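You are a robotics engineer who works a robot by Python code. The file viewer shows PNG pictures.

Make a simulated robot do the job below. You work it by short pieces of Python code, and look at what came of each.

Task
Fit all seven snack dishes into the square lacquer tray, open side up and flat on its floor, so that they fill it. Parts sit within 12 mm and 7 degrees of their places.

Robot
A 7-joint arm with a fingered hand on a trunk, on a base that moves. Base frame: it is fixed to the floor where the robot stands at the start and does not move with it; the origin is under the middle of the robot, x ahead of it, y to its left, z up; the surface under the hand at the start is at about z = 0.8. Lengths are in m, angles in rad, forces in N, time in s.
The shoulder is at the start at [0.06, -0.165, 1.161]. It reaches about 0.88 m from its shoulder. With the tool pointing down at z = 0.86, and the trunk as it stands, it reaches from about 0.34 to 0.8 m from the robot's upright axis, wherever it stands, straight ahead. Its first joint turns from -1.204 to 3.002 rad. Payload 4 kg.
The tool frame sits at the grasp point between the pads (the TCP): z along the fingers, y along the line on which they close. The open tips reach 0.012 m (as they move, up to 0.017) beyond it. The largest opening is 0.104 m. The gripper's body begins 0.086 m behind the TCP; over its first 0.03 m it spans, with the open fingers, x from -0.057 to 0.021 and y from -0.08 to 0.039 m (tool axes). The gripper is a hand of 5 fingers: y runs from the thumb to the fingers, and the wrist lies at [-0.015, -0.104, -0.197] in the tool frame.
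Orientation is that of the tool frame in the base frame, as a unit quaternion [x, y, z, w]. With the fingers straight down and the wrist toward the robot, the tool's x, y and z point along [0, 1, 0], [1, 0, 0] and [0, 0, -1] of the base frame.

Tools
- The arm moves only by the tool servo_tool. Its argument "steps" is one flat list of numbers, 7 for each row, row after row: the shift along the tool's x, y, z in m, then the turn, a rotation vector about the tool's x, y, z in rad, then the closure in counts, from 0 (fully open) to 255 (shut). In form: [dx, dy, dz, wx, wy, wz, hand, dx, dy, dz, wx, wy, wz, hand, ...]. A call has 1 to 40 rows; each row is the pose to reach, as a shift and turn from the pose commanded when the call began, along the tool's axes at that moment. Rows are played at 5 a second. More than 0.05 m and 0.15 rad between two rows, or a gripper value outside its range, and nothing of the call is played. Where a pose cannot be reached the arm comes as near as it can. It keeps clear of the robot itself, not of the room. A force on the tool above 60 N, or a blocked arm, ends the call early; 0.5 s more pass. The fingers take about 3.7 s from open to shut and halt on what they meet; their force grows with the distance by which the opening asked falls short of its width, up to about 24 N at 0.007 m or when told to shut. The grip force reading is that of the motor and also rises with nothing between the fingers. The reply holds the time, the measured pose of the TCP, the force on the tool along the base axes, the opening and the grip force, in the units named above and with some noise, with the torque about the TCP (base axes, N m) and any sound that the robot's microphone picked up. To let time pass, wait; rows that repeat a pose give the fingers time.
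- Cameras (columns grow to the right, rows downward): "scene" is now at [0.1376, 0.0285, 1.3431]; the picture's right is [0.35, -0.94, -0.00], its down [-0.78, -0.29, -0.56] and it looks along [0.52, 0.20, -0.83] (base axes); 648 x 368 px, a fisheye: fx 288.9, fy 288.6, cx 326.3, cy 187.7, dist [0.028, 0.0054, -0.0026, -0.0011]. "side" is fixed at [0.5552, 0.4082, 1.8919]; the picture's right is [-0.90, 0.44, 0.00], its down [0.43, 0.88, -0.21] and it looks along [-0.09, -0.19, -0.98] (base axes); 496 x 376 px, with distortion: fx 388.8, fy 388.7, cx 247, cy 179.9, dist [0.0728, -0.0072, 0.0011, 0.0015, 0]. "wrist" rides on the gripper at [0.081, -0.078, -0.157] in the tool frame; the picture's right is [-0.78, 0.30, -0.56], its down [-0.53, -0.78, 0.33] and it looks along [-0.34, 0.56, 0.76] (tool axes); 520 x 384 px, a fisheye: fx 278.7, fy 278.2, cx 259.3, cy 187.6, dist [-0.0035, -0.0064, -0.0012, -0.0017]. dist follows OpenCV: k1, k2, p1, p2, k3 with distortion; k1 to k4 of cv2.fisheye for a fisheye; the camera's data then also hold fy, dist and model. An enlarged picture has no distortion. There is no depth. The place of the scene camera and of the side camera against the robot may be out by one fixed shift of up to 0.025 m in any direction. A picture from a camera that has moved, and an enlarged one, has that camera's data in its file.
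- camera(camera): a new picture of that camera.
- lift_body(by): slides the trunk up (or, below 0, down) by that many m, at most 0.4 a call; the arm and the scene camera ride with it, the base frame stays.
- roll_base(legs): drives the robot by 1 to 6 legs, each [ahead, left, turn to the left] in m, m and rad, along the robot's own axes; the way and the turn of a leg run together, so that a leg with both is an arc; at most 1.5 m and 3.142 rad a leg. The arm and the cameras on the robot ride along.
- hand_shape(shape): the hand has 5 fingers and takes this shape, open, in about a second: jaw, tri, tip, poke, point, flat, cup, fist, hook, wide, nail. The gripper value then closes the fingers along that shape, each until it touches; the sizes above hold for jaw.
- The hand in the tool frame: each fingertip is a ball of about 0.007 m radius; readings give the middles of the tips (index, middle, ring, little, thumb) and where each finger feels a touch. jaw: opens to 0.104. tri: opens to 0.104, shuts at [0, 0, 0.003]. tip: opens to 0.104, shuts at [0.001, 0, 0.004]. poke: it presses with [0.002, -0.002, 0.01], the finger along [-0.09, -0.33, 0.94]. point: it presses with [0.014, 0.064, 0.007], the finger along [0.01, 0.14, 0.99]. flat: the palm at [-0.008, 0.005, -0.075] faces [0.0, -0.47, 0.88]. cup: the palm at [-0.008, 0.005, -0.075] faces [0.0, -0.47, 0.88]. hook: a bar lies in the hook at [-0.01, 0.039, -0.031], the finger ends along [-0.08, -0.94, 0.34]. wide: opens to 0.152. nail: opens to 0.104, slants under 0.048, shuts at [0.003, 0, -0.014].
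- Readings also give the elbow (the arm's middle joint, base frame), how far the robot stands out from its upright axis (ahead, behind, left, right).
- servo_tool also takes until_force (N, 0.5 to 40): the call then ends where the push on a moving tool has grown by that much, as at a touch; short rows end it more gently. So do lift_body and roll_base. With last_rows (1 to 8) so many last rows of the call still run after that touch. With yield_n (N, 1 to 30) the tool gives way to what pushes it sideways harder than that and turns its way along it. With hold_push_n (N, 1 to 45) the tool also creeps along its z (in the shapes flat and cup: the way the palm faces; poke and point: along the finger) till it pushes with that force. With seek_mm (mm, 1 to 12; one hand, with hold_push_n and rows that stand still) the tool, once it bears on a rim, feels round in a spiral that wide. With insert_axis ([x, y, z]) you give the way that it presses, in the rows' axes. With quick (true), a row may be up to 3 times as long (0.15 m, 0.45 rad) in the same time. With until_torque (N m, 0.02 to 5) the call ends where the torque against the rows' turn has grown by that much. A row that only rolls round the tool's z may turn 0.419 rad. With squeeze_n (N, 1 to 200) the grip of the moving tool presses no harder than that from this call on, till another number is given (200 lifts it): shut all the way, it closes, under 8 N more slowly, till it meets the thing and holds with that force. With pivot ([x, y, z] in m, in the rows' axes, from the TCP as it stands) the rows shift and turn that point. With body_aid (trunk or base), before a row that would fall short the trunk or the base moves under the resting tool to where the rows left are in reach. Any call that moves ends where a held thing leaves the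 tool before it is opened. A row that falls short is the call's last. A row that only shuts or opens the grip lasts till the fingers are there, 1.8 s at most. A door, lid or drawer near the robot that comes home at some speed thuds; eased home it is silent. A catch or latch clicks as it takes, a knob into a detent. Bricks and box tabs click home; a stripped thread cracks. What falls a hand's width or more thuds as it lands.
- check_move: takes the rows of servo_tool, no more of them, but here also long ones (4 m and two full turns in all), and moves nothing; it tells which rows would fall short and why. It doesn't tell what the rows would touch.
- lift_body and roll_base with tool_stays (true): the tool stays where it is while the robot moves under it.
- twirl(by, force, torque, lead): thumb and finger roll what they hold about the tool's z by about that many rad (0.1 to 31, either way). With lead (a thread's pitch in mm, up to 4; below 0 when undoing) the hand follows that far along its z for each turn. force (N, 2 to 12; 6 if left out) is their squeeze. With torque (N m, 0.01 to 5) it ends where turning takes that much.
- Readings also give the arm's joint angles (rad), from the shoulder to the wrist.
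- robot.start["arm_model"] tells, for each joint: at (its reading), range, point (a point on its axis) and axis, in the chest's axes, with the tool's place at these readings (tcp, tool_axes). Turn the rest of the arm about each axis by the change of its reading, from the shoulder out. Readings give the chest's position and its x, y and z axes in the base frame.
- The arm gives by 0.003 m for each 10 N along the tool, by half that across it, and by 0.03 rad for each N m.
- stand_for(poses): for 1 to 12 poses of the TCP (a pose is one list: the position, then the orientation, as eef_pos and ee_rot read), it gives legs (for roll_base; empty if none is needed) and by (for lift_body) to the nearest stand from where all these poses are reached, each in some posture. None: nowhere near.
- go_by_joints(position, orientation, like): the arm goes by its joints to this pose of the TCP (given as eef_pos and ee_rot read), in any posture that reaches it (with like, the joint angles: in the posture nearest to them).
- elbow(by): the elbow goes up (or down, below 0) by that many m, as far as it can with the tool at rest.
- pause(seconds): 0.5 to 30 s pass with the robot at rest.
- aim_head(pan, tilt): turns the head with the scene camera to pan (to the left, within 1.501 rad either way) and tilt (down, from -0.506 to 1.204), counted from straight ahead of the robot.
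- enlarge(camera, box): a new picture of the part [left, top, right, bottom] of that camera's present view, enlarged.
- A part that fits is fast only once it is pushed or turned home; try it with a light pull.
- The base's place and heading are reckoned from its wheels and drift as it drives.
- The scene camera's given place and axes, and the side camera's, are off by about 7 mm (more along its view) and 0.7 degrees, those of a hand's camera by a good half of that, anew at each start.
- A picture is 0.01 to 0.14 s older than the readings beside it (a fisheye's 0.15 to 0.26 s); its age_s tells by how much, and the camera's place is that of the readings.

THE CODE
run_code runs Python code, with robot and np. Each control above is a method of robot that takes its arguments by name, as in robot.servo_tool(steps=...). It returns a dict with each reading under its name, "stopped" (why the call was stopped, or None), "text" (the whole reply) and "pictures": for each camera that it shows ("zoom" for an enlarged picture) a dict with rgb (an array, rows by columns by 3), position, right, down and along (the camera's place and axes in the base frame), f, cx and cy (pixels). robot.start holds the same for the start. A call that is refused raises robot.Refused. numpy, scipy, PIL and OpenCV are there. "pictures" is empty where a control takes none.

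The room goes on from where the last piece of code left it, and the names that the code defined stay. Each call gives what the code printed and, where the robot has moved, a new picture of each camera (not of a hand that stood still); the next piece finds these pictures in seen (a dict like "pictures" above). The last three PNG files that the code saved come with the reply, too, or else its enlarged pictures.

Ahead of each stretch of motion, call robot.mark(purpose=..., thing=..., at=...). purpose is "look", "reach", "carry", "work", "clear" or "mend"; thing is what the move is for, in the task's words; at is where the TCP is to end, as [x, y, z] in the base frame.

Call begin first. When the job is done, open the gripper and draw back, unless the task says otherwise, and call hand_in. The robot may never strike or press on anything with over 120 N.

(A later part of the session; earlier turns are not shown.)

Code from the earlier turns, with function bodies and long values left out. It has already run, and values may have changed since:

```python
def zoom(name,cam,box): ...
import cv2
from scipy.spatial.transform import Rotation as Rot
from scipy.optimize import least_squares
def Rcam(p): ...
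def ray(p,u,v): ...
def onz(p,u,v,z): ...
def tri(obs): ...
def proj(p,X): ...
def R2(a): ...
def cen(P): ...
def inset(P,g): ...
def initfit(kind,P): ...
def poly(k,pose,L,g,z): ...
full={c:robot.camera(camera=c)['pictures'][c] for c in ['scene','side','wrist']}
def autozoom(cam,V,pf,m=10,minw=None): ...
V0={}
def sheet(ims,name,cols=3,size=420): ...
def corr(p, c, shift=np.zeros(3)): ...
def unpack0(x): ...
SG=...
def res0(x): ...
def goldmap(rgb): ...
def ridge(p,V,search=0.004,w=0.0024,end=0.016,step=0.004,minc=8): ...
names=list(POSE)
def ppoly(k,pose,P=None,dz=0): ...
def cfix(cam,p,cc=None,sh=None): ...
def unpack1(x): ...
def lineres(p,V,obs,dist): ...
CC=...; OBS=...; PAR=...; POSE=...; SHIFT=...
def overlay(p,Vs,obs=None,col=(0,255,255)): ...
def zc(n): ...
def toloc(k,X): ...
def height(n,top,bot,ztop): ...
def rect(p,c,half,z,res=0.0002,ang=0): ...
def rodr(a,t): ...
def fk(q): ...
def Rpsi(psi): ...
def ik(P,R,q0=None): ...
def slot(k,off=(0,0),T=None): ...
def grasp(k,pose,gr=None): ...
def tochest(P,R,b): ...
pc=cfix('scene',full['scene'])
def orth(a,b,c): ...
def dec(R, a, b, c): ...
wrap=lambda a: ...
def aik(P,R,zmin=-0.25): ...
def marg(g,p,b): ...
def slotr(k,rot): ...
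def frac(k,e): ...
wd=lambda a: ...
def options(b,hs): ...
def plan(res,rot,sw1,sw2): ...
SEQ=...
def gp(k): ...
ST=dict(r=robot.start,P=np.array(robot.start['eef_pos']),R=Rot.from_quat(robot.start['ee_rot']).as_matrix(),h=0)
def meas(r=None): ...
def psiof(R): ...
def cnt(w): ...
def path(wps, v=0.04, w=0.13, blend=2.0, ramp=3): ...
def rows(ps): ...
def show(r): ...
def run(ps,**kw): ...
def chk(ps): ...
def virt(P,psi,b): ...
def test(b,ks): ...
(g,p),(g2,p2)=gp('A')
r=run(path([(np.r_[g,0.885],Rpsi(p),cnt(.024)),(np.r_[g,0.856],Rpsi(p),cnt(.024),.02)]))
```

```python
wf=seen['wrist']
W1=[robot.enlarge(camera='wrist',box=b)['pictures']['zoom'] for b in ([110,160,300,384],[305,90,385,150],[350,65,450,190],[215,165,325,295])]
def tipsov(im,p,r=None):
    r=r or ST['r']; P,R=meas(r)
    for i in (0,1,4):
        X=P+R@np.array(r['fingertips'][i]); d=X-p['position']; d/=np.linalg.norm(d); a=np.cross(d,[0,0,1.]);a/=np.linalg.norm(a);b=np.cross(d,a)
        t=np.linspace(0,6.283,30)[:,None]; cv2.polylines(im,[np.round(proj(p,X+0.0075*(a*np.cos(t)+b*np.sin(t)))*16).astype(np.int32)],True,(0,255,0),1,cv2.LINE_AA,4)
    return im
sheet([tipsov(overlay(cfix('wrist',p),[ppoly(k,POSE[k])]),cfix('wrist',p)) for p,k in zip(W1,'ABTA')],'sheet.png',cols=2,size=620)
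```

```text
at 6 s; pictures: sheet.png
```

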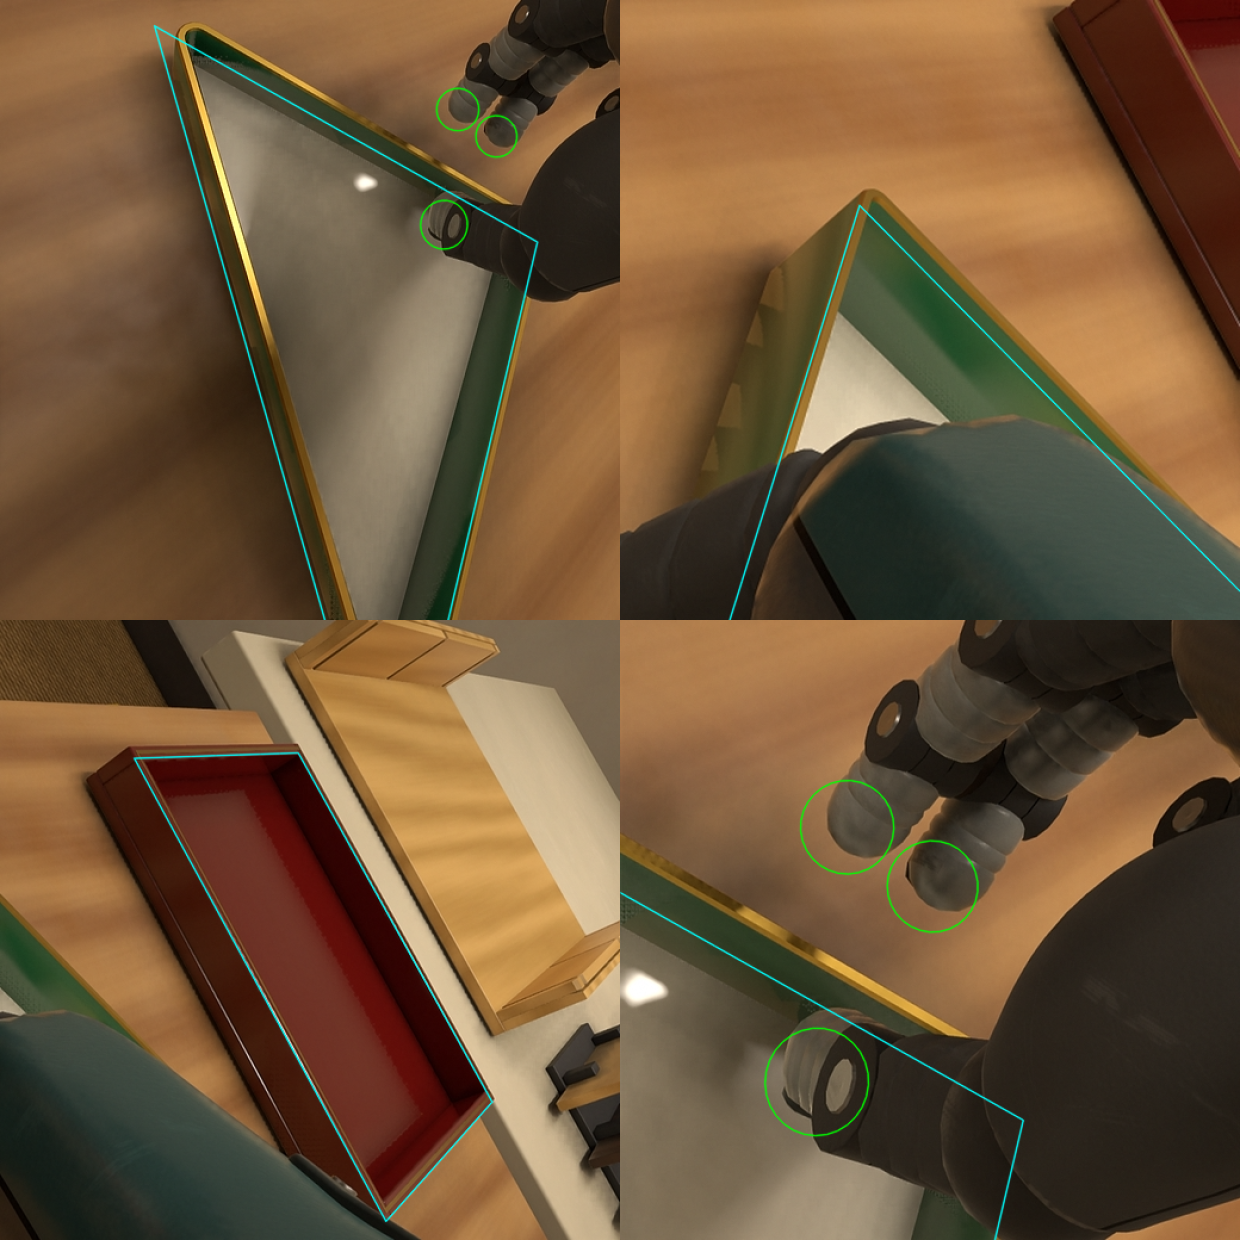

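```python
def xf(V,x):
    c=V.mean(0); return Rot.from_rotvec(x[3:]).apply(V-c)+c+x[:3]
def track(ps,V,searches=(0.008,0.003,0.0015,0.001),sig=(.01,.01,.004,.01,.01,.05),minc=8,**kw):
    # rigid fit of a rim polygon to one or more corrected pictures
    x=np.zeros(6)
    for sr in searches:
        obs=[ridge(p,xf(V,x),search=sr,minc=minc,**kw) for p in ps]; ds=[np.linalg.norm(V.mean(0)-p['position']) for p in ps]
        f=lambda x:np.concatenate([lineres(p,xf(V,x),o,d)/0.0004 for p,o,d in zip(ps,obs,ds) if len(o)]+[x/np.array(sig)])
        s=least_squares(f,x,loss='soft_l1',x_scale=0.001); x=s.x
    return xf(V,x),obs,x,np.median(abs(s.fun[:-6]))*.4 if len(s.fun)>6 else 9
VIEWS=[dict(cam=c,k=k,p=V0[(c,k)],o=OBS[(c,k)],e=0 if c=='wrist' else None) for (c,k) in V0 if len(OBS[(c,k)])]
ims=[]
for p,k in zip(W1[:3],'ABT'):
    V,obs,x,e=track([cfix('wrist',p)],ppoly(k,POSE[k]),sig=(.01,.01,.004,.003,.003,.01),w=.0026 if k=='A' else .004); o=obs[0]
    o=o[abs(lineres(cfix('wrist',p),V,o,1))<0.002]; print(k,x,e,len(o))
    VIEWS.append(dict(cam='wrist',k=k,p=p,o=o,e=1)); ims.append(overlay(cfix('wrist',p),[V],o))
P_,R_=meas()
TIPOBS=[(W1[3],P_+R_@np.array(ST['r']['fingertips'][i]),uv) for i,uv in [(0,(206,166)),(1,(272.6,212))]]
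for v in VIEWS: v['d']=np.linalg.norm(ppoly(v['k'],POSE[v['k']]).mean(0)-v['p']['position'])
n1=26+3*len(names)
def res2(x):
    cc,sh,P,po=unpack1(x[:n1]); E=x[n1:].reshape(-1,6); r=[]
    for v in VIEWS:
        p=cfix(v['cam'],v['p'],cc,sh)
        if v['e'] is not None: p=corr(p,E[v['e']])
        r.append(lineres(p,ppoly(v['k'],po[v['k']],P),v['o'],v['d'])/0.0005)
    for p,X,uv in TIPOBS: r.append((proj(cfix('wrist',p,cc,sh),X)[0]-uv)/5)
    for cam in cc: r.append(cc[cam]/SG[cam])
    r.append(sh/0.012); r.append((E/np.r_[[.0007]*3,[.0015]*3]).ravel()); return np.concatenate(r)
x0=np.r_[CC['scene'],CC['side'],CC['wrist'],SHIFT,list(PAR.values()),np.concatenate([POSE[k] for k in names]),np.zeros(12)]
# tray edges were indexed before its angle was wrapped: re-extract them
for v in VIEWS[:-3]:
    if v['k']=='T': v['o']=ridge(cfix(v['cam'],v['p']),ppoly('T',POSE['T']),search=0.0012)
s=least_squares(res2,x0,loss='soft_l1',x_scale=0.001); cc,sh,P,po=unpack1(s.x[:n1])
print(s.cost,len(s.fun),cc,sh,P,s.x[n1:]); print(s.fun[-37:-33])
for k,v in po.items(): print(k,v[:2],np.degrees(v[2]))
sheet(ims,'sheet.png',cols=3,size=520)
```

```text
A [-0.0045  0.0065  0.0005 -0.0016 -0.0005  0.0014] 0.1307866379802016 36
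B [ 0.0027 -0.0009 -0.0006 -0.0003 -0.0004  0.0112] 0.18178476517696932 9
T [-0.004   0.0083 -0.0012 -0.0045  0.0009  0.0003] 0.036242761171111186 31
162.6421485379457 1022 {'scene': array([-0.0002, -0.0017,  0.0042, -0.0041, -0.0056, -0.0033]), 'side': array([ 0.003 , -0.0012,  0.0008, -0.0014, -0.0007, -0.0031]), 'wrist': array([-0.0025,  0.0015, -0.0021, -0.0044,  0.0004,  0.0034])} [-0.0075  0.0122 -0.0047] {'L': np.float64(0.2392181978982933), 'g': np.float64(0.0020719341774098027), 'LT': np.float64(0.24870927495219067), 'ZR': np.float64(0.8298238006053892), 'ZT': np.float64(0.8308097994599303)} [ 0.     -0.     -0.0001 -0.0012 -0.0013  0.0009 -0.0001  0.0001  0.      0.0007  0.0018 -0.0005]
[-0.5259 -0.211   0.1963  0.4651]
A [ 0.4849 -0.1878] -0.6533659775728653
B [0.3907 0.0778] 85.19318377806579
M [0.6223 0.0263] 166.3441760170066
S1 [0.5338 0.1447] 10.08219227036227
P [ 0.7392 -0.1394] -58.585926483004634
Q [0.6291 0.3586] -107.14968424697324
S2 [0.6366 0.5047] 64.55426833350978
T [0.35   0.4096] 6.744422674475528
at 6 s; pictures: sheet.png
```

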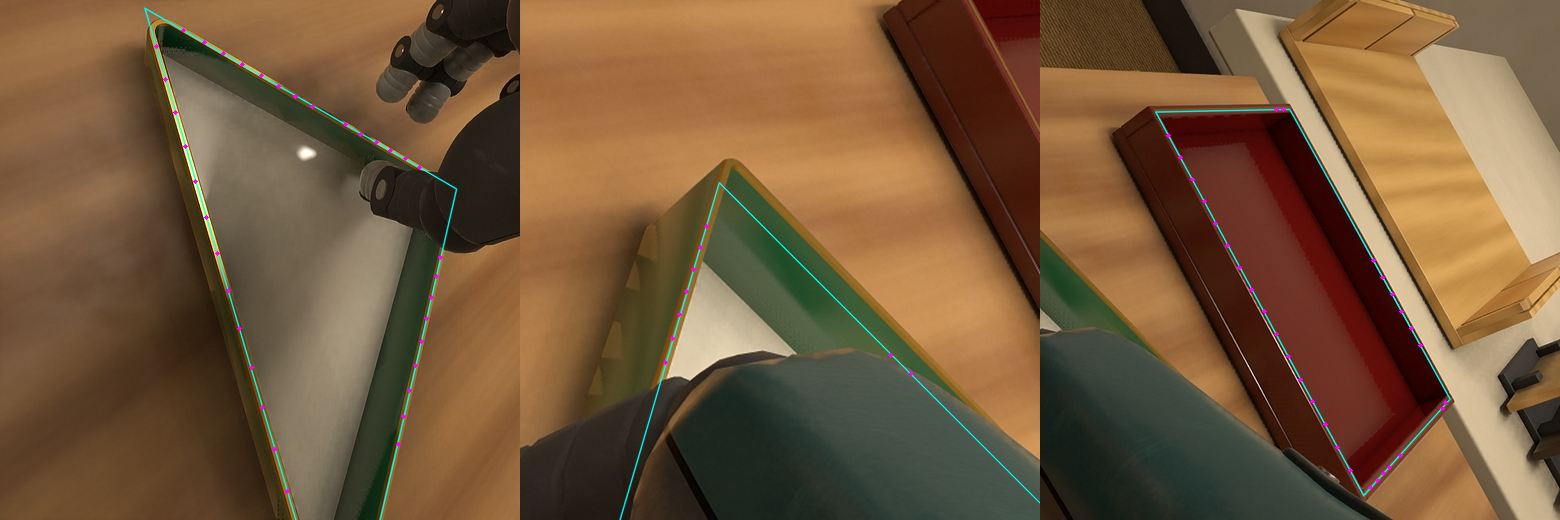

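```python
CC,SHIFT,PAR,POSE=cc,sh,P,po
VIEWS=[v for v in VIEWS if not (v['e']==1 and v['k']=='B')]
def off(): return meas()[0]-ST['P']
(g,p),(g2,p2)=gp('A'); o=off()
r=run(path([(np.r_[g,0.842]-o,Rpsi(p),cnt(.024)),(np.r_[g,0.821]-o,Rpsi(p),cnt(.024))],v=0.008,blend=1),until_force=5)
if r['stopped'] is None:
    r=run([(ST['P'],ST['R'],255)]); print(r['text'])
```

```text
t 8.3 stopped: None pos [ 0.4422 -0.1517  0.8191] psi 134.05 zaxis [-0.0019 -0.0008 -1.    ] err [-0.1502  0.4519 -0.    ] F [-0.3, 0.1, -0.6] T [-0.01, 0.03, 0.04] w 0.0221 g 0.0
  q [0.859, 0.785, -0.962, 1.609, 1.733, -1.698, -1.62] elbow [0.2572, -0.3934, 1.0026] chest [0.0032, -0.0031, 1.161]
  tips [[0.0091, 0.0189, 0.0039], [-0.0092, 0.0182, 0.004], [-0.0242, -0.0071, -0.0545], [-0.0355, -0.0081, -0.0616], [0.0001, -0.0206, 0.0026]] {"joints allow a turn about the tool's z of": [3.142, -1.745]}
t 9.7 stopped: None pos [ 0.4421 -0.1516  0.8192] psi 134.05 zaxis [-0.0019 -0.0008 -1.    ] err [-0.2502  0.5519  0.1   ] F [0.8, 0.1, 0.7] T [0.02, 0.0, -0.03] w 0.0005 g 23.9
  q [0.859, 0.785, -0.96, 1.611, 1.733, -1.698, -1.62] elbow [0.2572, -0.3934, 1.0026] chest [0.0031, -0.003, 1.161]
  tips [[0.0089, 0.0057, 0.0042], [-0.0087, 0.0057, 0.0038], [-0.0249, -0.0079, -0.0561], [-0.0361, -0.0074, -0.0631], [0.0002, -0.0081, 0.0026]] {'mean force': [-0.01, 0.01, -0.11], 'touch': [[0.008, 0.0, 0.0034], [-0.0089, 0.0004, 0.0038], None, None, [0.0001, -0.0033, 0.0029]], "joints allow a turn about the tool's z of": [3.142, -1.745]}
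time_s: 9.7
eef_pos: [0.4421, -0.1516, 0.8192]
ee_rot: [-0.375, 0.927, 0.0, -0.001]
contact_force: [0.8, 0.1, 0.7]
mean force: [-0.01, 0.01, -0.11]
wrist_torque: [0.02, 0.0, -0.03]
gripper_width: 0.0005
grasp_force: 23.9
shape: tri
fingertips: [[0.0089, 0.0057, 0.0042], [-0.0087, 0.0057, 0.0038], [-0.0249, -0.0079, -0.0561], [-0.0361, -0.0074, -0.0631], [0.0002, -0.0081, 0.0026]]
touch: [[0.008, 0.0, 0.0034], [-0.0089, 0.0004, 0.0038], -, -, [0.0001, -0.0033, 0.0029]]
joint angles: [0.859, 0.785, -0.96, 1.611, 1.733, -1.698, -1.62]
elbow: [0.2572, -0.3934, 1.0026]
joints allow a turn about the tool's z of: [3.142, -1.745]
trunk travel left (down, up): [-0.656, 0.254]
robot x, y, heading: [0.0021, 0.0005, 0.0]
stands out: [0.587, 0.24, 0.24, 0.477]
chest position: [0.0031, -0.003, 1.161]
chest axes: [[1.0, 0.0001, -0.0023], [-0.0001, 1.0, 0.0027], [0.0023, -0.0027, 1.0]]
head pan, tilt: [0.36, 0.976]
at 10 s; pictures: scene, wrist, side
```

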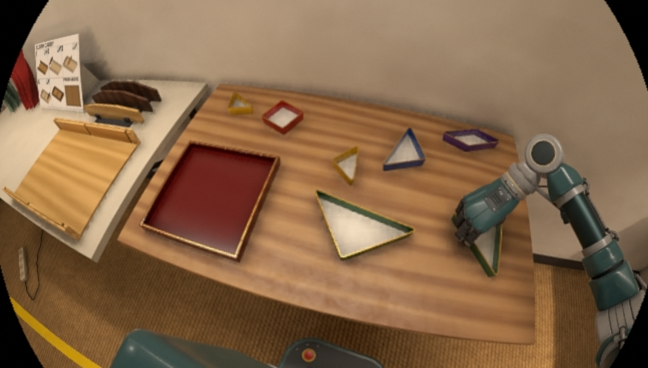

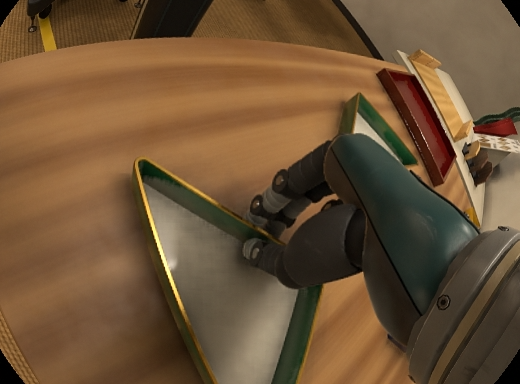

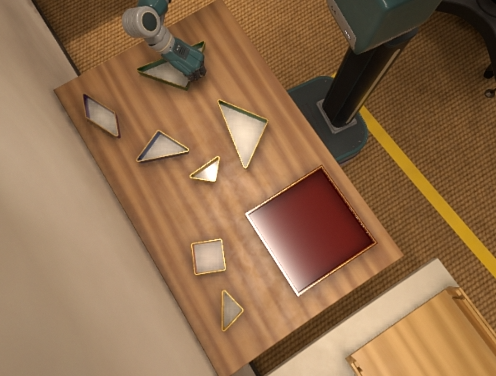

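```python
P1,R1=meas()
wf=robot.camera(camera='wrist')['pictures']['wrist']
print(R1.T@(wf['position']-P1), R_.T@(W1[3]['position']-P_), meas(robot.start)[1].T@(full['wrist']['position']-meas(robot.start)[0]))
print([p['position'] for p in W1])
CT=R1.T@(wf['position']-P1); CR=R1.T@Rcam(wf)
def toolfrom(p): R=Rcam(p)@CR.T; return p['position']-R@CT,R
W2=[robot.enlarge(camera='wrist',box=b)['pictures']['zoom'] for b in ([120,145,330,384],[330,80,425,175],[365,55,455,190],[215,165,325,295])]
p=cfix('wrist',W2[0]); V,obs,x,e=track([p],ppoly('A',POSE['A']),w=.0026); print(x,e); VA0=(V-P1)@R1; print(VA0)
sheet([overlay(p,[V],obs[0])]+[tipsov(overlay(cfix('wrist',p),[ppoly(k,POSE[k])]),cfix('wrist',p)) for p,k in zip(W2[1:],'BTA')],'sheet.png',cols=2,size=620)
```

```text
[ 0.0809 -0.0789 -0.1577] [ 0.0821 -0.0768 -0.1573] [ 0.0816 -0.0758 -0.159 ]
[array([ 0.4441, -0.2662,  1.0153]), array([ 0.4441, -0.2662,  1.0153]), array([ 0.4441, -0.2662,  1.0153]), array([ 0.4441, -0.2662,  1.0153])]
[ 0.0027 -0.0007 -0.0011 -0.0048  0.0064  0.0004] 0.22364898081099638
[[ 0.1011 -0.0044 -0.0103]
 [-0.0619 -0.1656 -0.0092]
 [-0.061  -0.0035 -0.0093]]
at 10 s; pictures: sheet.png
```

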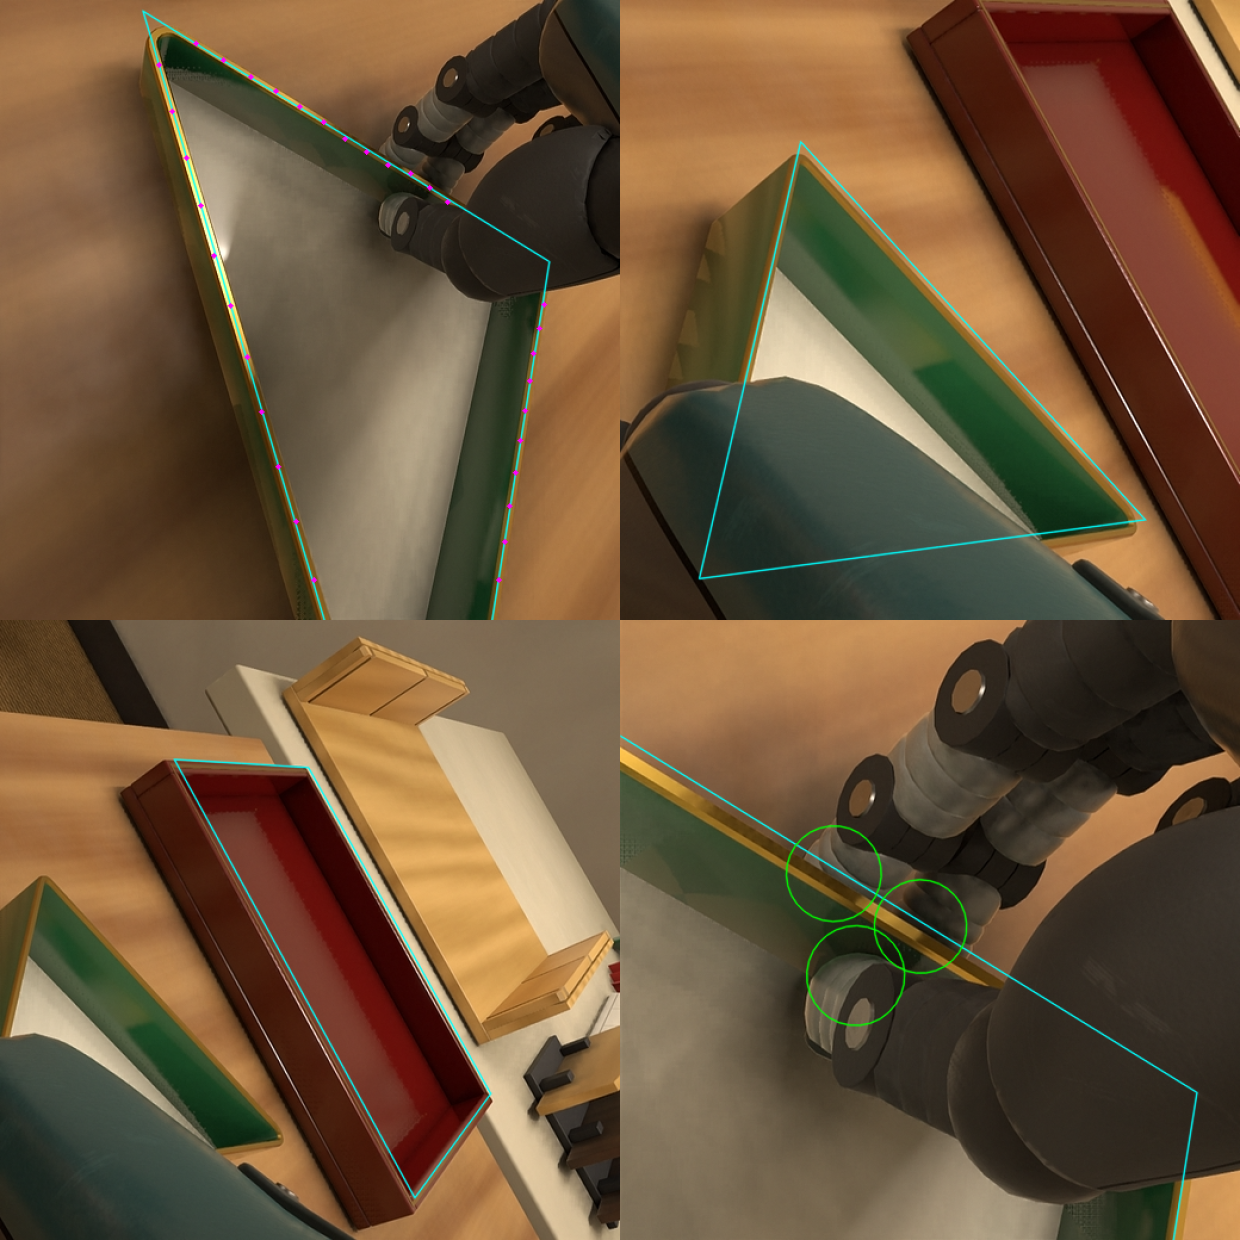

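```python
for nm,p,(P,R) in [('start',full['wrist'],meas(robot.start)),('start0',robot.start['pictures']['wrist'],meas(robot.start)),('W1',W1[3],(P_,R_)),('now',wf,(P1,R1)),('seen',seen['wrist'],(P1,R1))]+[('again',robot.camera(camera='wrist')['pictures']['wrist'],(P1,R1)) for i in range(2)]:
    print(nm,p['position'],R.T@(p['position']-P),Rot.from_matrix(R.T@Rcam(p)@CR.T).as_rotvec())
print(seen['scene']['position'],seen['scene']['along'],full['scene']['position'],full['scene']['along'])
for rr in (robot.start,ST['r']):
    p,R,e=fk(np.array(rr['joint angles'])); Rc=np.array(rr['chest axes']).T
    print(Rc@p+rr['chest position']-rr['eef_pos'],Rot.from_matrix(Rc@R@meas(rr)[1].T).as_rotvec())
pz=[cfix(c,autozoom(c,ppoly('A',POSE['A']),cfix(c,seen[c]))) for c in ('side','scene')]
for p in pz:
    V,obs,x,e=track([p],ppoly('A',POSE['A']),searches=(.004,.002,.001),sig=(.01,.01,.0002,.001,.001,.05)); print(x,e)
sheet([tipsov(overlay(p,[ppoly('A',POSE['A'])]),p) for p in pz],'sheet.png',cols=2,size=760)
```

```text
start [ 0.4337 -0.0294  1.2335] [ 0.0816 -0.0758 -0.159 ] [-0.004   0.0032  0.0056]
start0 [ 0.4337 -0.0294  1.2335] [ 0.0816 -0.0758 -0.159 ] [-0.004   0.0032  0.0056]
W1 [ 0.4441 -0.2662  1.0153] [ 0.0821 -0.0768 -0.1573] [-0.0001  0.0012  0.0014]
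now [ 0.4391 -0.2645  0.977 ] [ 0.0809 -0.0789 -0.1577] [0. 0. 0.]
seen [ 0.4391 -0.2645  0.977 ] [ 0.0809 -0.0789 -0.1577] [0. 0. 0.]
again [ 0.4391 -0.2645  0.977 ] [ 0.0809 -0.0789 -0.1577] [0. 0. 0.]
again [ 0.4391 -0.2645  0.977 ] [ 0.0809 -0.0789 -0.1577] [0. 0. 0.]
[0.1372 0.028  1.343 ] [ 0.5236  0.1996 -0.8283] [0.1376 0.0285 1.3431] [ 0.5234  0.1992 -0.8285]
[-0.0015  0.0026  0.0015] [-0.003  -0.0025 -0.0035]
[-0.0014  0.0023  0.0026] [-0.0018 -0.0078  0.0016]
[-0.0006  0.001   0.     -0.0002  0.     -0.001 ] 0.29705020868041093
[-0.0016  0.0007  0.      0.     -0.     -0.0011] 0.009543670581121622
at 10 s; pictures: sheet.png
```

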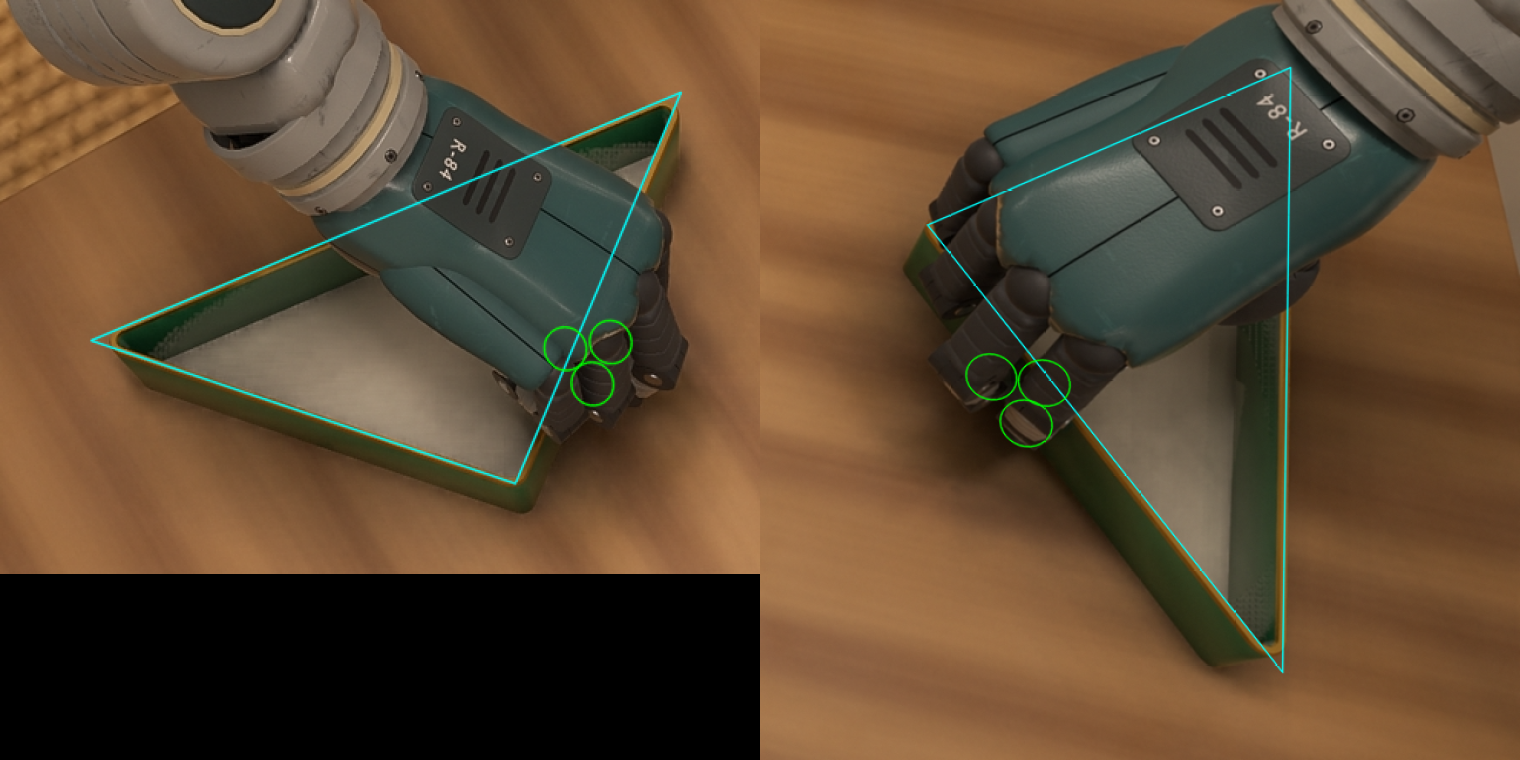

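```python
robot.mark(purpose='carry',thing='first large green snack dish',at=[*g2,0.826])
r=robot.lift_body(by=0.07); ST['r']=r; ST['P']=ST['P']+[0,0,.07]; show(r)
P2,R2_=meas()
pz=robot.enlarge(camera='wrist',box=[120,145,330,384])['pictures']['zoom']
print(R2_.T@(pz['position']-P2),Rot.from_matrix(R2_.T@Rcam(pz)@CR.T).as_rotvec())
p=cfix('wrist',pz); V,obs,x,e=track([p],VA0@R2_.T+P2,w=.0026,sig=(.01,.01,.01,.1,.1,.05)); print(x,e); print((V-P2)@R2_); print(V)
sheet([overlay(p,[V],obs[0]),overlay(p,[VA0@R2_.T+P2])],'sheet.png',cols=2,size=620)
```

```text
t 11.1 stopped: None pos [ 0.442  -0.1525  0.8883] psi 134.05 zaxis [-0.0008  0.0019 -1.    ] err [-0.3502 -0.3481 -0.8   ] F [-0.5, 0.7, -1.7] T [0.07, 0.07, 0.02] w 0.0 g 24.5
  q [0.857, 0.787, -0.963, 1.609, 1.737, -1.695, -1.621] elbow [0.2602, -0.3917, 1.0758] chest [0.0036, -0.004, 1.2311]
  tips [[0.0084, 0.0047, 0.0029], [-0.0071, 0.0053, 0.0044], [-0.0246, -0.0059, -0.0651], [-0.0371, -0.0068, -0.0701], [0.0009, -0.0078, 0.0032]] {'touch': [[0.0081, 0.0016, 0.0043], [-0.0048, 0.001, 0.0066], None, None, [0.0007, -0.0029, 0.0015]]}
[ 0.0808 -0.0783 -0.1586] [-0.0016  0.0037  0.0012]
[-0.0065 -0.0009 -0.022   0.2107  0.1612 -0.0849] 0.08883195567086871
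[[ 0.1016  0.0067 -0.0001]
 [-0.0478 -0.1624  0.0398]
 [-0.0599 -0.0064 -0.0025]]
[[ 0.3643 -0.2183  0.8884]
 [ 0.5893 -0.2359  0.8482]
 [ 0.4895 -0.1155  0.8909]]
at 11 s; pictures: scene, wrist, side, sheet.png
```

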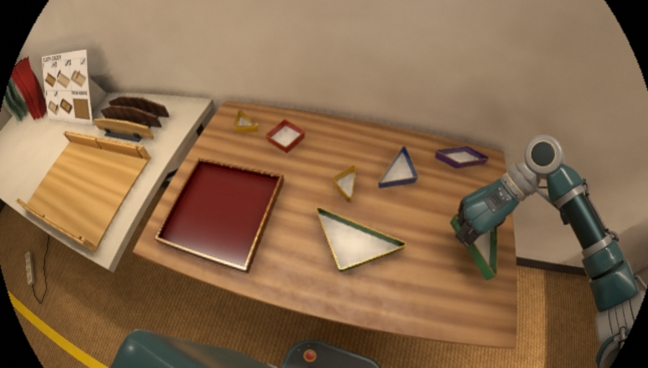

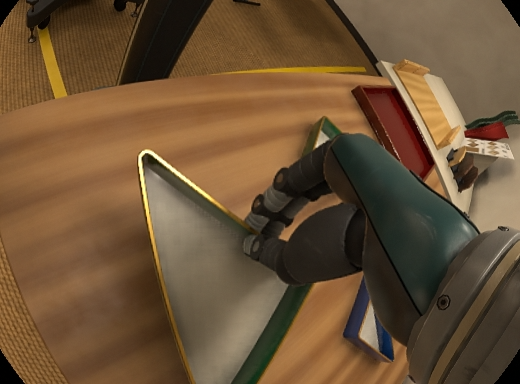

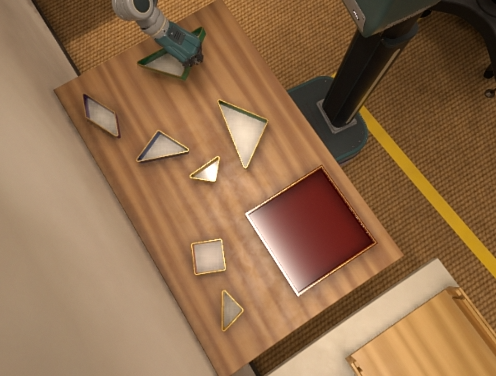

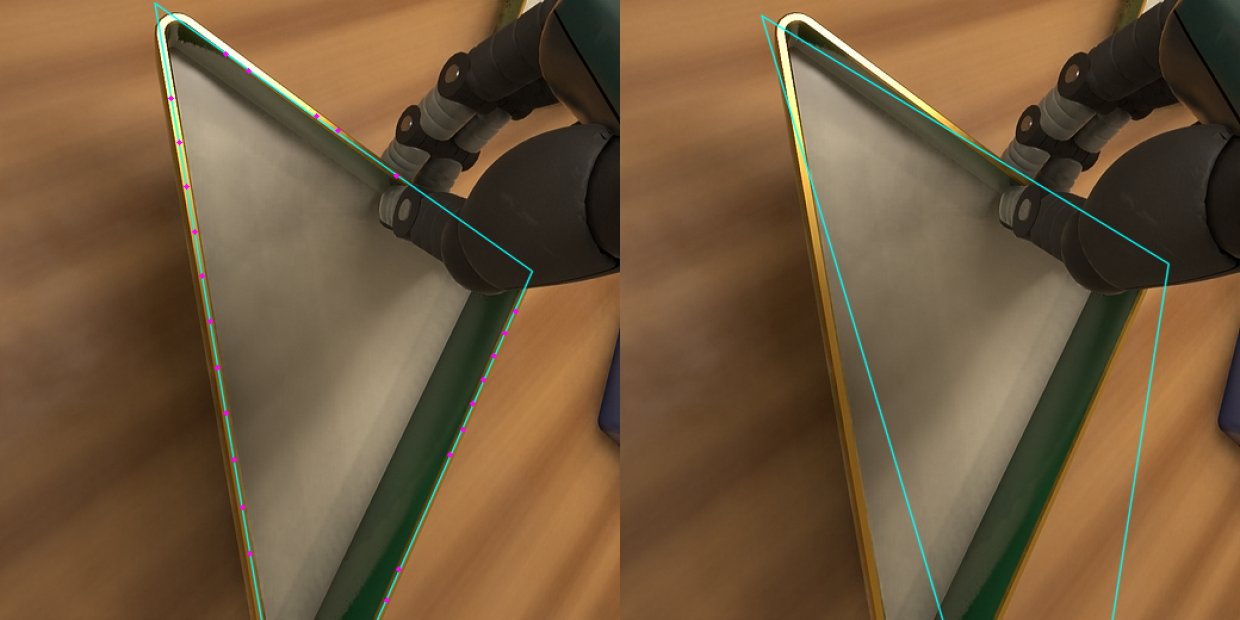

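```python
def fulls(): return {c:cfix(c,robot.camera(camera=c)['pictures'][c]) for c in ('side','scene','wrist')}
F_=fulls()
pz=[cfix(c,autozoom(c,V,F_[c])) for c in ('side','scene','wrist')]
V1,obs,x,e=track(pz[2:],V,w=.0026,searches=(.004,.002,.001),sig=(.01,.01,.01,.1,.1,.05)); print(x,e); print((V1-P2)@R2_)
V2,obs2,x,e=track(pz[:2],V,sig=(.01,.01,.01,.02,.02,.02),minc=5); print(x,e); print((V2-P2)@R2_)
pf=cfix('wrist',robot.enlarge(camera='wrist',box=[215,180,315,285])['pictures']['zoom'])
sheet([overlay(pz[0],[V2],obs2[0]),overlay(pz[1],[V2],obs2[1]),overlay(pz[2],[V1],obs[0]),pf['rgb']],'sheet.png',cols=2,size=700)
```

```text
[-0.0004  0.0002 -0.0004  0.0085 -0.01   -0.0046] 0.08467938007747629
[[ 0.1017  0.0076  0.0016]
 [-0.0475 -0.1622  0.0395]
 [-0.0597 -0.0062 -0.0029]]
[ 0.0005 -0.0019  0.0009 -0.0653  0.0814  0.0308] 0.21983723097100732
[[ 0.1026  0.0017 -0.0124]
 [-0.047  -0.1624  0.0448]
 [-0.0587 -0.0065  0.0021]]
at 11 s; pictures: sheet.png
```

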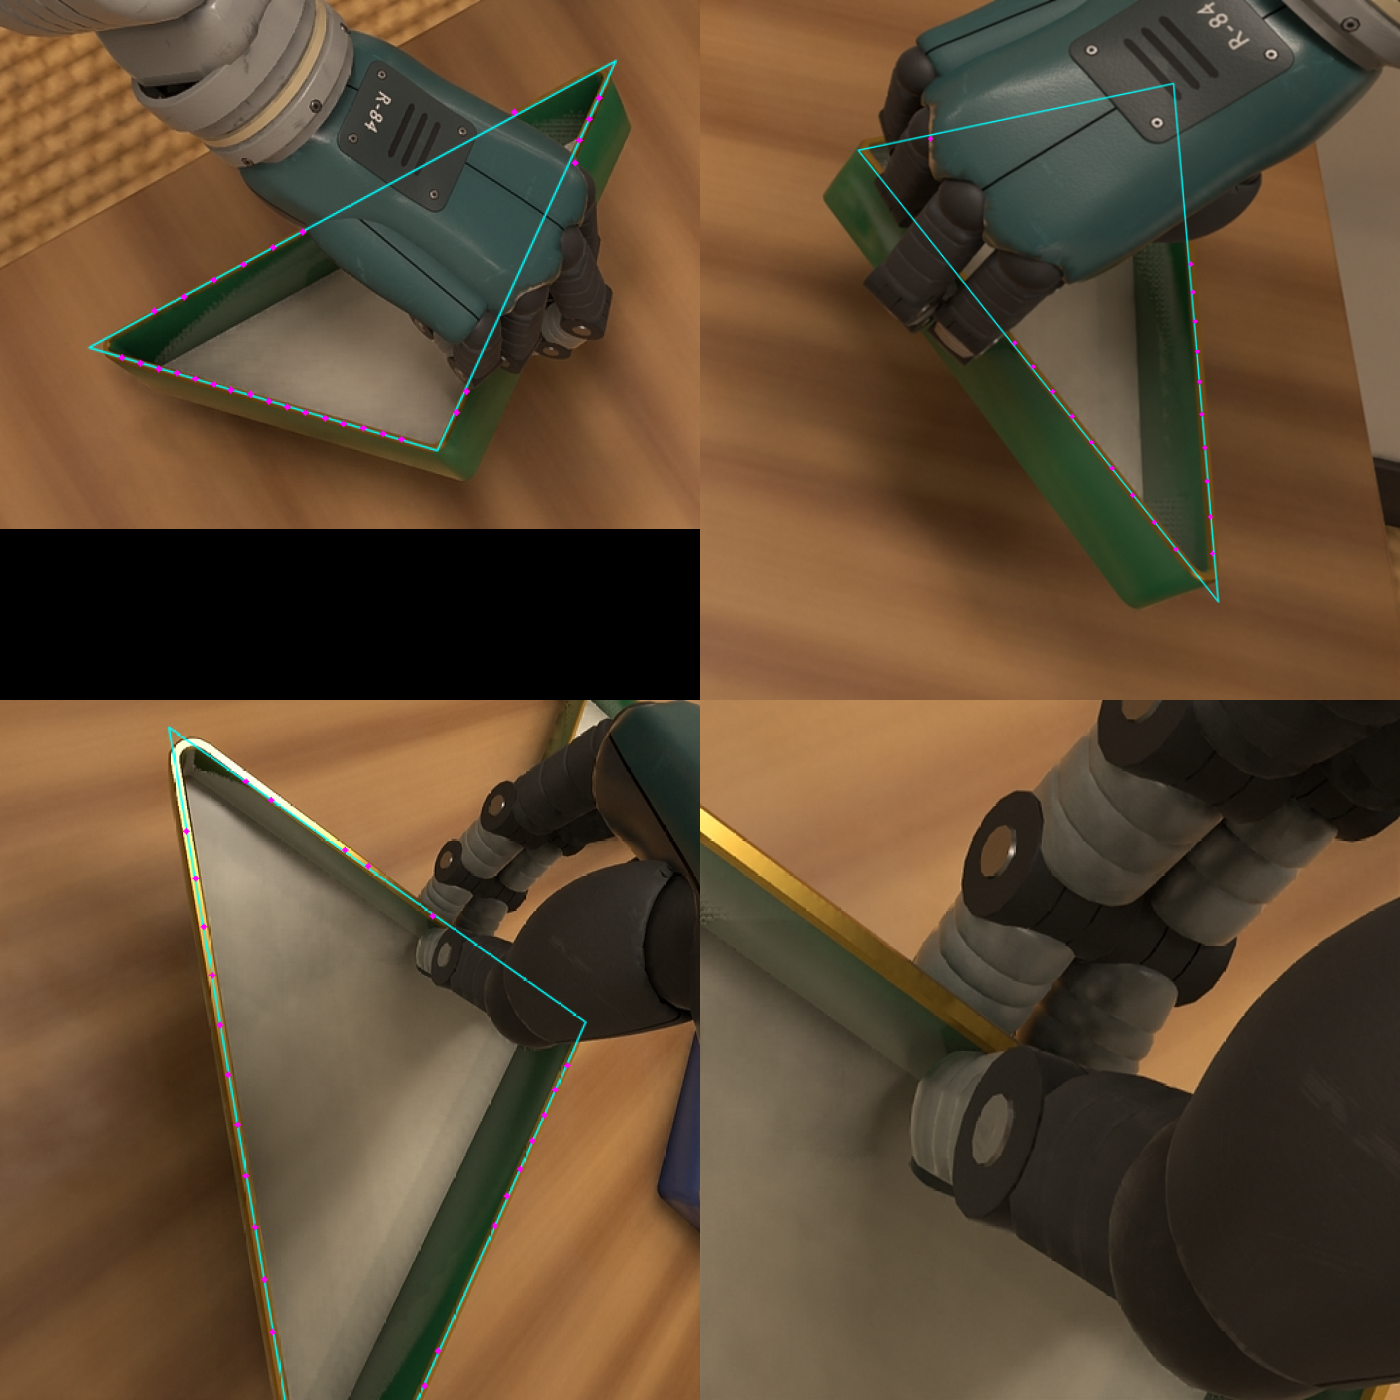

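```python
pa=robot.enlarge(camera='wrist',box=[120,140,330,384])['pictures']['zoom']
r=robot.pause(seconds=0.6); ST['r']=r; show(r)
pb=robot.enlarge(camera='wrist',box=[120,140,330,384])['pictures']['zoom']
pA=cfix('wrist',pa); pB=dict(pA,rgb=pb['rgb'])
for p in (pA,pB):
    Vx,obs,x,e=track([p],V1,w=.003,searches=(.004,.002,.001),sig=(.01,.01,.01,.1,.1,.05)); print(e,(Vx-P2)@R2_)
print(pa['position'],pb['position'])
sheet([pb['rgb'],np.dstack([pa['rgb'][...,1],pb['rgb'][...,1],pb['rgb'][...,1]])],'sheet.png',cols=2,size=700)
```

```text
t 11.7 stopped: None pos [ 0.4424 -0.1524  0.8892] psi 134.05 zaxis [-0.0008  0.0019 -1.    ] err [ 0.0498 -0.2481  0.1   ] F [-0.7, -0.2, -1.7] T [0.09, 0.07, -0.01] w 0.0 g 24.0
  q [0.859, 0.787, -0.963, 1.611, 1.737, -1.695, -1.621] elbow [0.2602, -0.3917, 1.0758] chest [0.0035, -0.0039, 1.2311]
  tips [[0.0084, 0.0047, 0.0029], [-0.0072, 0.0037, 0.0042], [-0.0246, -0.0049, -0.0655], [-0.0375, -0.0068, -0.071], [0.0009, -0.0078, 0.0032]] {'mean force': [-0.32, 0.06, -2.02], 'touch': [[0.0075, -0.0003, 0.0039], [-0.0043, 0.0002, 0.007], None, None, [0.0013, -0.0041, 0.0025]]}
0.07039970498195969 [[ 0.1017  0.0072  0.0006]
 [-0.0476 -0.1624  0.039 ]
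 [-0.0598 -0.0063 -0.0028]]
0.12759958534341728 [[ 0.1017  0.0036 -0.0034]
 [-0.05   -0.1623  0.0414]
 [-0.0601 -0.0066 -0.0024]]
[ 0.4385 -0.2653  1.0467] [ 0.4384 -0.2651  1.0476]
at 12 s; pictures: scene, wrist, side, sheet.png
```

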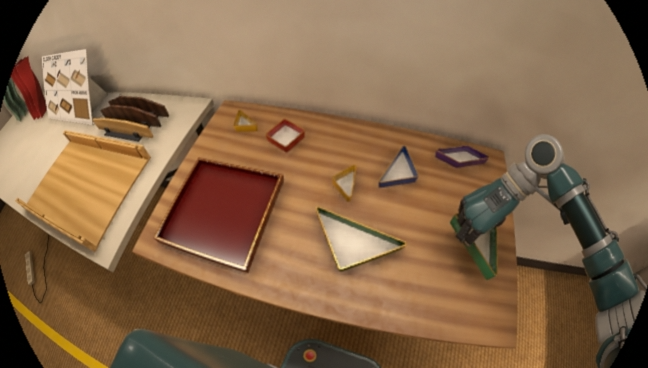

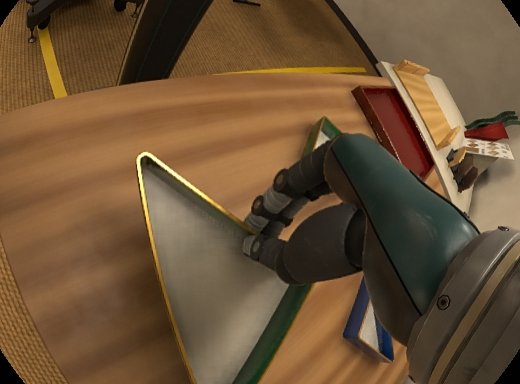

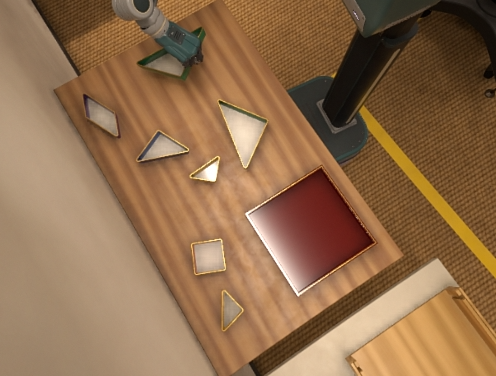

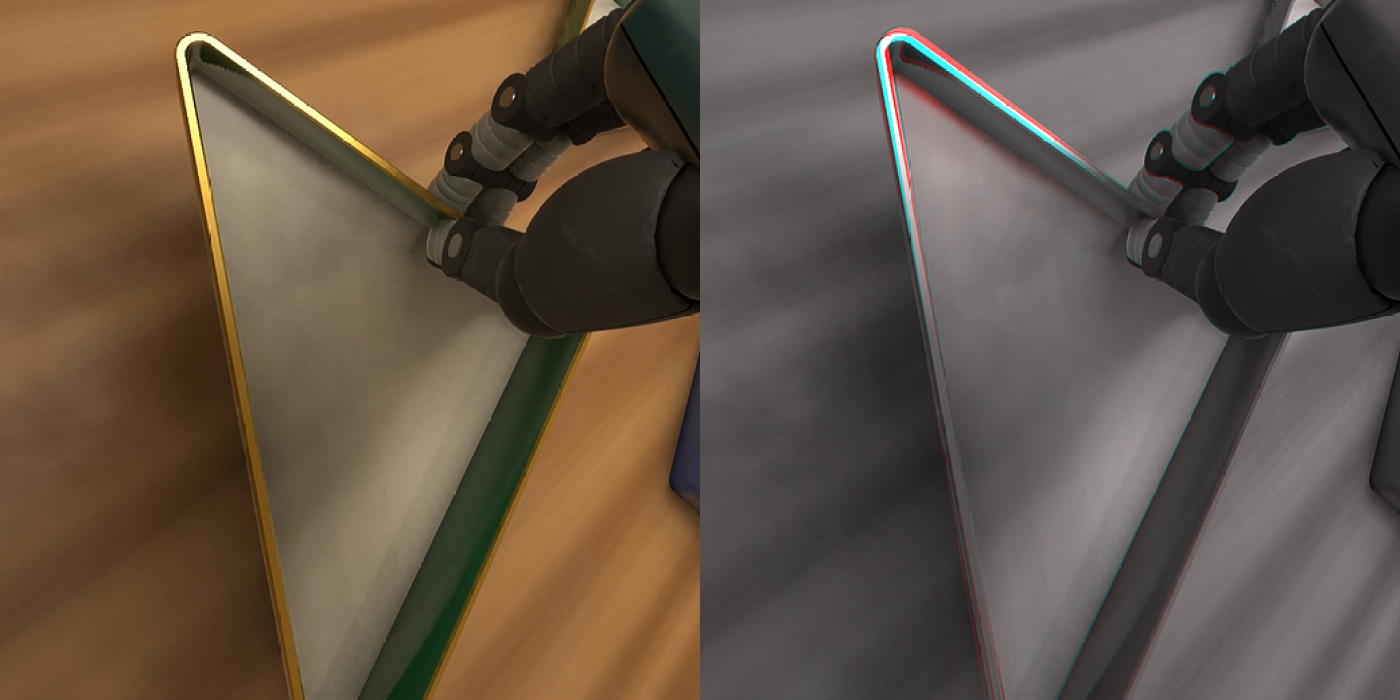

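```python
def Rg(psi,tilt): return Rpsi(psi)@Rot.from_rotvec([np.radians(tilt),0,0]).as_matrix()
print(Rg(0,15))
TILT=dict(A=16,B=16,S2=2,P=7,S1=2.5,Q=6,M=6.5)
for b3 in [(0.02,.26,.35),(0.0,.26,.35),(0.02,.24,.4)]:
  for h in (0.07,.12,.16,.2,.24):
    b=b3+(h,)
    print(b,{k:[round(float(min(aik(*tochest(np.r_[g,z],Rg(p,TILT[k]),b),zmin=-.2-h)[1] for z in (.82,.88))),2) for g,p in gp(k)] for k in SEQ})
print([aik(*tochest(np.r_[gp('A')[0][0],.89],Rg(gp('A')[0][1],16),(0,0,0,h)),zmin=-.2-h) for h in (.07,.16)])
```

```text
[[ 0.      0.9659 -0.2588]
 [ 1.      0.      0.    ]
 [ 0.     -0.2588 -0.9659]]
(0.02, 0.26, 0.35, 0.07) {'A': [0.54, 0.33], 'B': [0.2, 0.35], 'S2': [0.42, 0.45], 'P': [-1.0, 0.51], 'S1': [0.6, 0.83], 'Q': [0.96, 0.51], 'M': [0.69, 0.73]}
(0.02, 0.26, 0.35, 0.12) {'A': [0.53, 0.41], 'B': [0.29, 0.43], 'S2': [0.34, 0.54], 'P': [-1.0, 0.59], 'S1': [0.68, 0.89], 'Q': [0.9, 0.59], 'M': [0.76, 0.7]}
(0.02, 0.26, 0.35, 0.16) {'A': [0.53, 0.49], 'B': [0.37, 0.51], 'S2': [0.2, 0.62], 'P': [-1.0, 0.67], 'S1': [0.76, 0.91], 'Q': [0.84, 0.67], 'M': [0.82, 0.67]}
(0.02, 0.26, 0.35, 0.2) {'A': [0.58, 0.59], 'B': [0.47, 0.6], 'S2': [-1.0, 0.72], 'P': [-1.0, 0.71], 'S1': [0.86, 0.89], 'Q': [0.7, 0.76], 'M': [0.88, 0.63]}
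(0.02, 0.26, 0.35, 0.24) {'A': [0.51, 0.69], 'B': [0.58, 0.71], 'S2': [-1.0, 0.83], 'P': [-1.0, 0.67], 'S1': [0.97, 0.82], 'Q': [0.4, 0.83], 'M': [0.94, 0.57]}
(0.0, 0.26, 0.35, 0.07) {'A': [0.51, 0.37], 'B': [0.26, 0.4], 'S2': [0.37, 0.5], 'P': [-1.0, 0.55], 'S1': [0.68, 0.88], 'Q': [0.92, 0.56], 'M': [0.7, 0.73]}
(0.0, 0.26, 0.35, 0.12) {'A': [0.5, 0.45], 'B': [0.35, 0.48], 'S2': [0.26, 0.59], 'P': [-1.0, 0.63], 'S1': [0.76, 0.9], 'Q': [0.85, 0.64], 'M': [0.77, 0.7]}
(0.0, 0.26, 0.35, 0.16) {'A': [0.62, 0.52], 'B': [0.43, 0.56], 'S2': [-1.0, 0.67], 'P': [-1.0, 0.71], 'S1': [0.84, 0.91], 'Q': [0.73, 0.72], 'M': [0.83, 0.66]}
(0.0, 0.26, 0.35, 0.2) {'A': [0.56, 0.62], 'B': [0.52, 0.65], 'S2': [-1.0, 0.76], 'P': [-1.0, 0.71], 'S1': [0.93, 0.86], 'Q': [0.5, 0.81], 'M': [0.89, 0.62]}
(0.0, 0.26, 0.35, 0.24) {'A': [0.48, 0.72], 'B': [0.63, 0.75], 'S2': [-1.0, 0.82], 'P': [-1.0, 0.67], 'S1': [1.04, 0.79], 'Q': [-1.0, 0.82], 'M': [0.85, 0.56]}
(0.02, 0.24, 0.4, 0.07) {'A': [0.54, 0.36], 'B': [0.18, 0.36], 'S2': [0.42, 0.47], 'P': [0.26, 0.54], 'S1': [0.57, 0.84], 'Q': [0.98, 0.53], 'M': [0.67, 0.74]}
(0.02, 0.24, 0.4, 0.12) {'A': [0.51, 0.44], 'B': [0.27, 0.44], 'S2': [0.33, 0.56], 'P': [-1.0, 0.62], 'S1': [0.65, 0.91], 'Q': [0.92, 0.61], 'M': [0.74, 0.71]}
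(0.02, 0.24, 0.4, 0.16) {'A': [0.51, 0.52], 'B': [0.35, 0.52], 'S2': [-1.0, 0.64], 'P': [-1.0, 0.7], 'S1': [0.74, 0.93], 'Q': [0.86, 0.69], 'M': [0.8, 0.67]}
(0.02, 0.24, 0.4, 0.2) {'A': [0.56, 0.61], 'B': [0.45, 0.61], 'S2': [-1.0, 0.74], 'P': [-1.0, 0.7], 'S1': [0.83, 0.9], 'Q': [0.7, 0.78], 'M': [0.86, 0.63]}
(0.02, 0.24, 0.4, 0.24) {'A': [0.56, 0.72], 'B': [0.56, 0.72], 'S2': [-1.0, 0.82], 'P': [-1.0, 0.66], 'S1': [0.94, 0.83], 'Q': [0.42, 0.82], 'M': [0.92, 0.57]}
[(array([ 1.4747,  0.8653, -1.8176,  1.7776,  1.827 , -1.233 , -1.5277]), np.float64(0.7357167893782166)), (array([ 1.1634,  0.8114, -1.6487,  1.6389,  1.6446, -1.2063, -1.5884]), np.float64(0.8008390878453577))]
at 12 s; pictures: none, as the robot has not moved
```

```python
def virt(P,R,b):
    Rb=Rot.from_euler('z',b[2]).as_matrix(); return (Rb.T@(P-[b[0],b[1],b[3]-0.07]),Rb.T@R,255)
def test(b):
    prev=[]
    for k in SEQ:
        (g,p),(g2,p2)=gp(k); t=TILT[k]
        L_=[(g,p,.88,t),(g,p,.82,t),(g,p,.88,t),(g2,p2,.88,t),(g2,p2,.825,t)][(3 if k=='A' else 0):]
        tx=robot.check_move(steps=rows([virt(np.r_[a,z],Rg(c,t),b) for a,c,z,t in prev+L_]))['text'].split('\n')[0]
        print('  ',k,tx[:150]); prev=[(g2,p2,.88,t)]
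for b in [(0.03,.24,.4,.07),(0.03,.255,.4,.07)]: print(b); test(b)
```

```text
(0.03, 0.24, 0.4, 0.07)
   A every row is in reach
   B every row is in reach
   S2 would fall short: row 2, 3, 4, 5 (row 2: joint 7 at its end (1 is at the shoulder); short by 0.099 m and 1.71 rad; another posture of the arm reaches 
   P every row is in reach
   S1 every row is in reach
   Q every row is in reach
   M would fall short: row 2, 3, 4, 5 (row 2: joint 7 at its end (1 is at the shoulder); short by 0.145 m and 1.274 rad; another posture of the arm reaches
(0.03, 0.255, 0.4, 0.07)
   A every row is in reach
   B every row is in reach
   S2 would fall short: row 2, 3, 4, 5 (row 2: joint 7 at its end (1 is at the shoulder); short by 0.097 m and 1.658 rad; another posture of the arm reaches
   P every row is in reach
   S1 every row is in reach
   Q every row is in reach
   M would fall short: row 2, 3, 4, 5 (row 2: joint 7 at its end (1 is at the shoulder); short by 0.147 m and 1.292 rad; another posture of the arm reaches
at 12 s; pictures: scene, wrist, side
```

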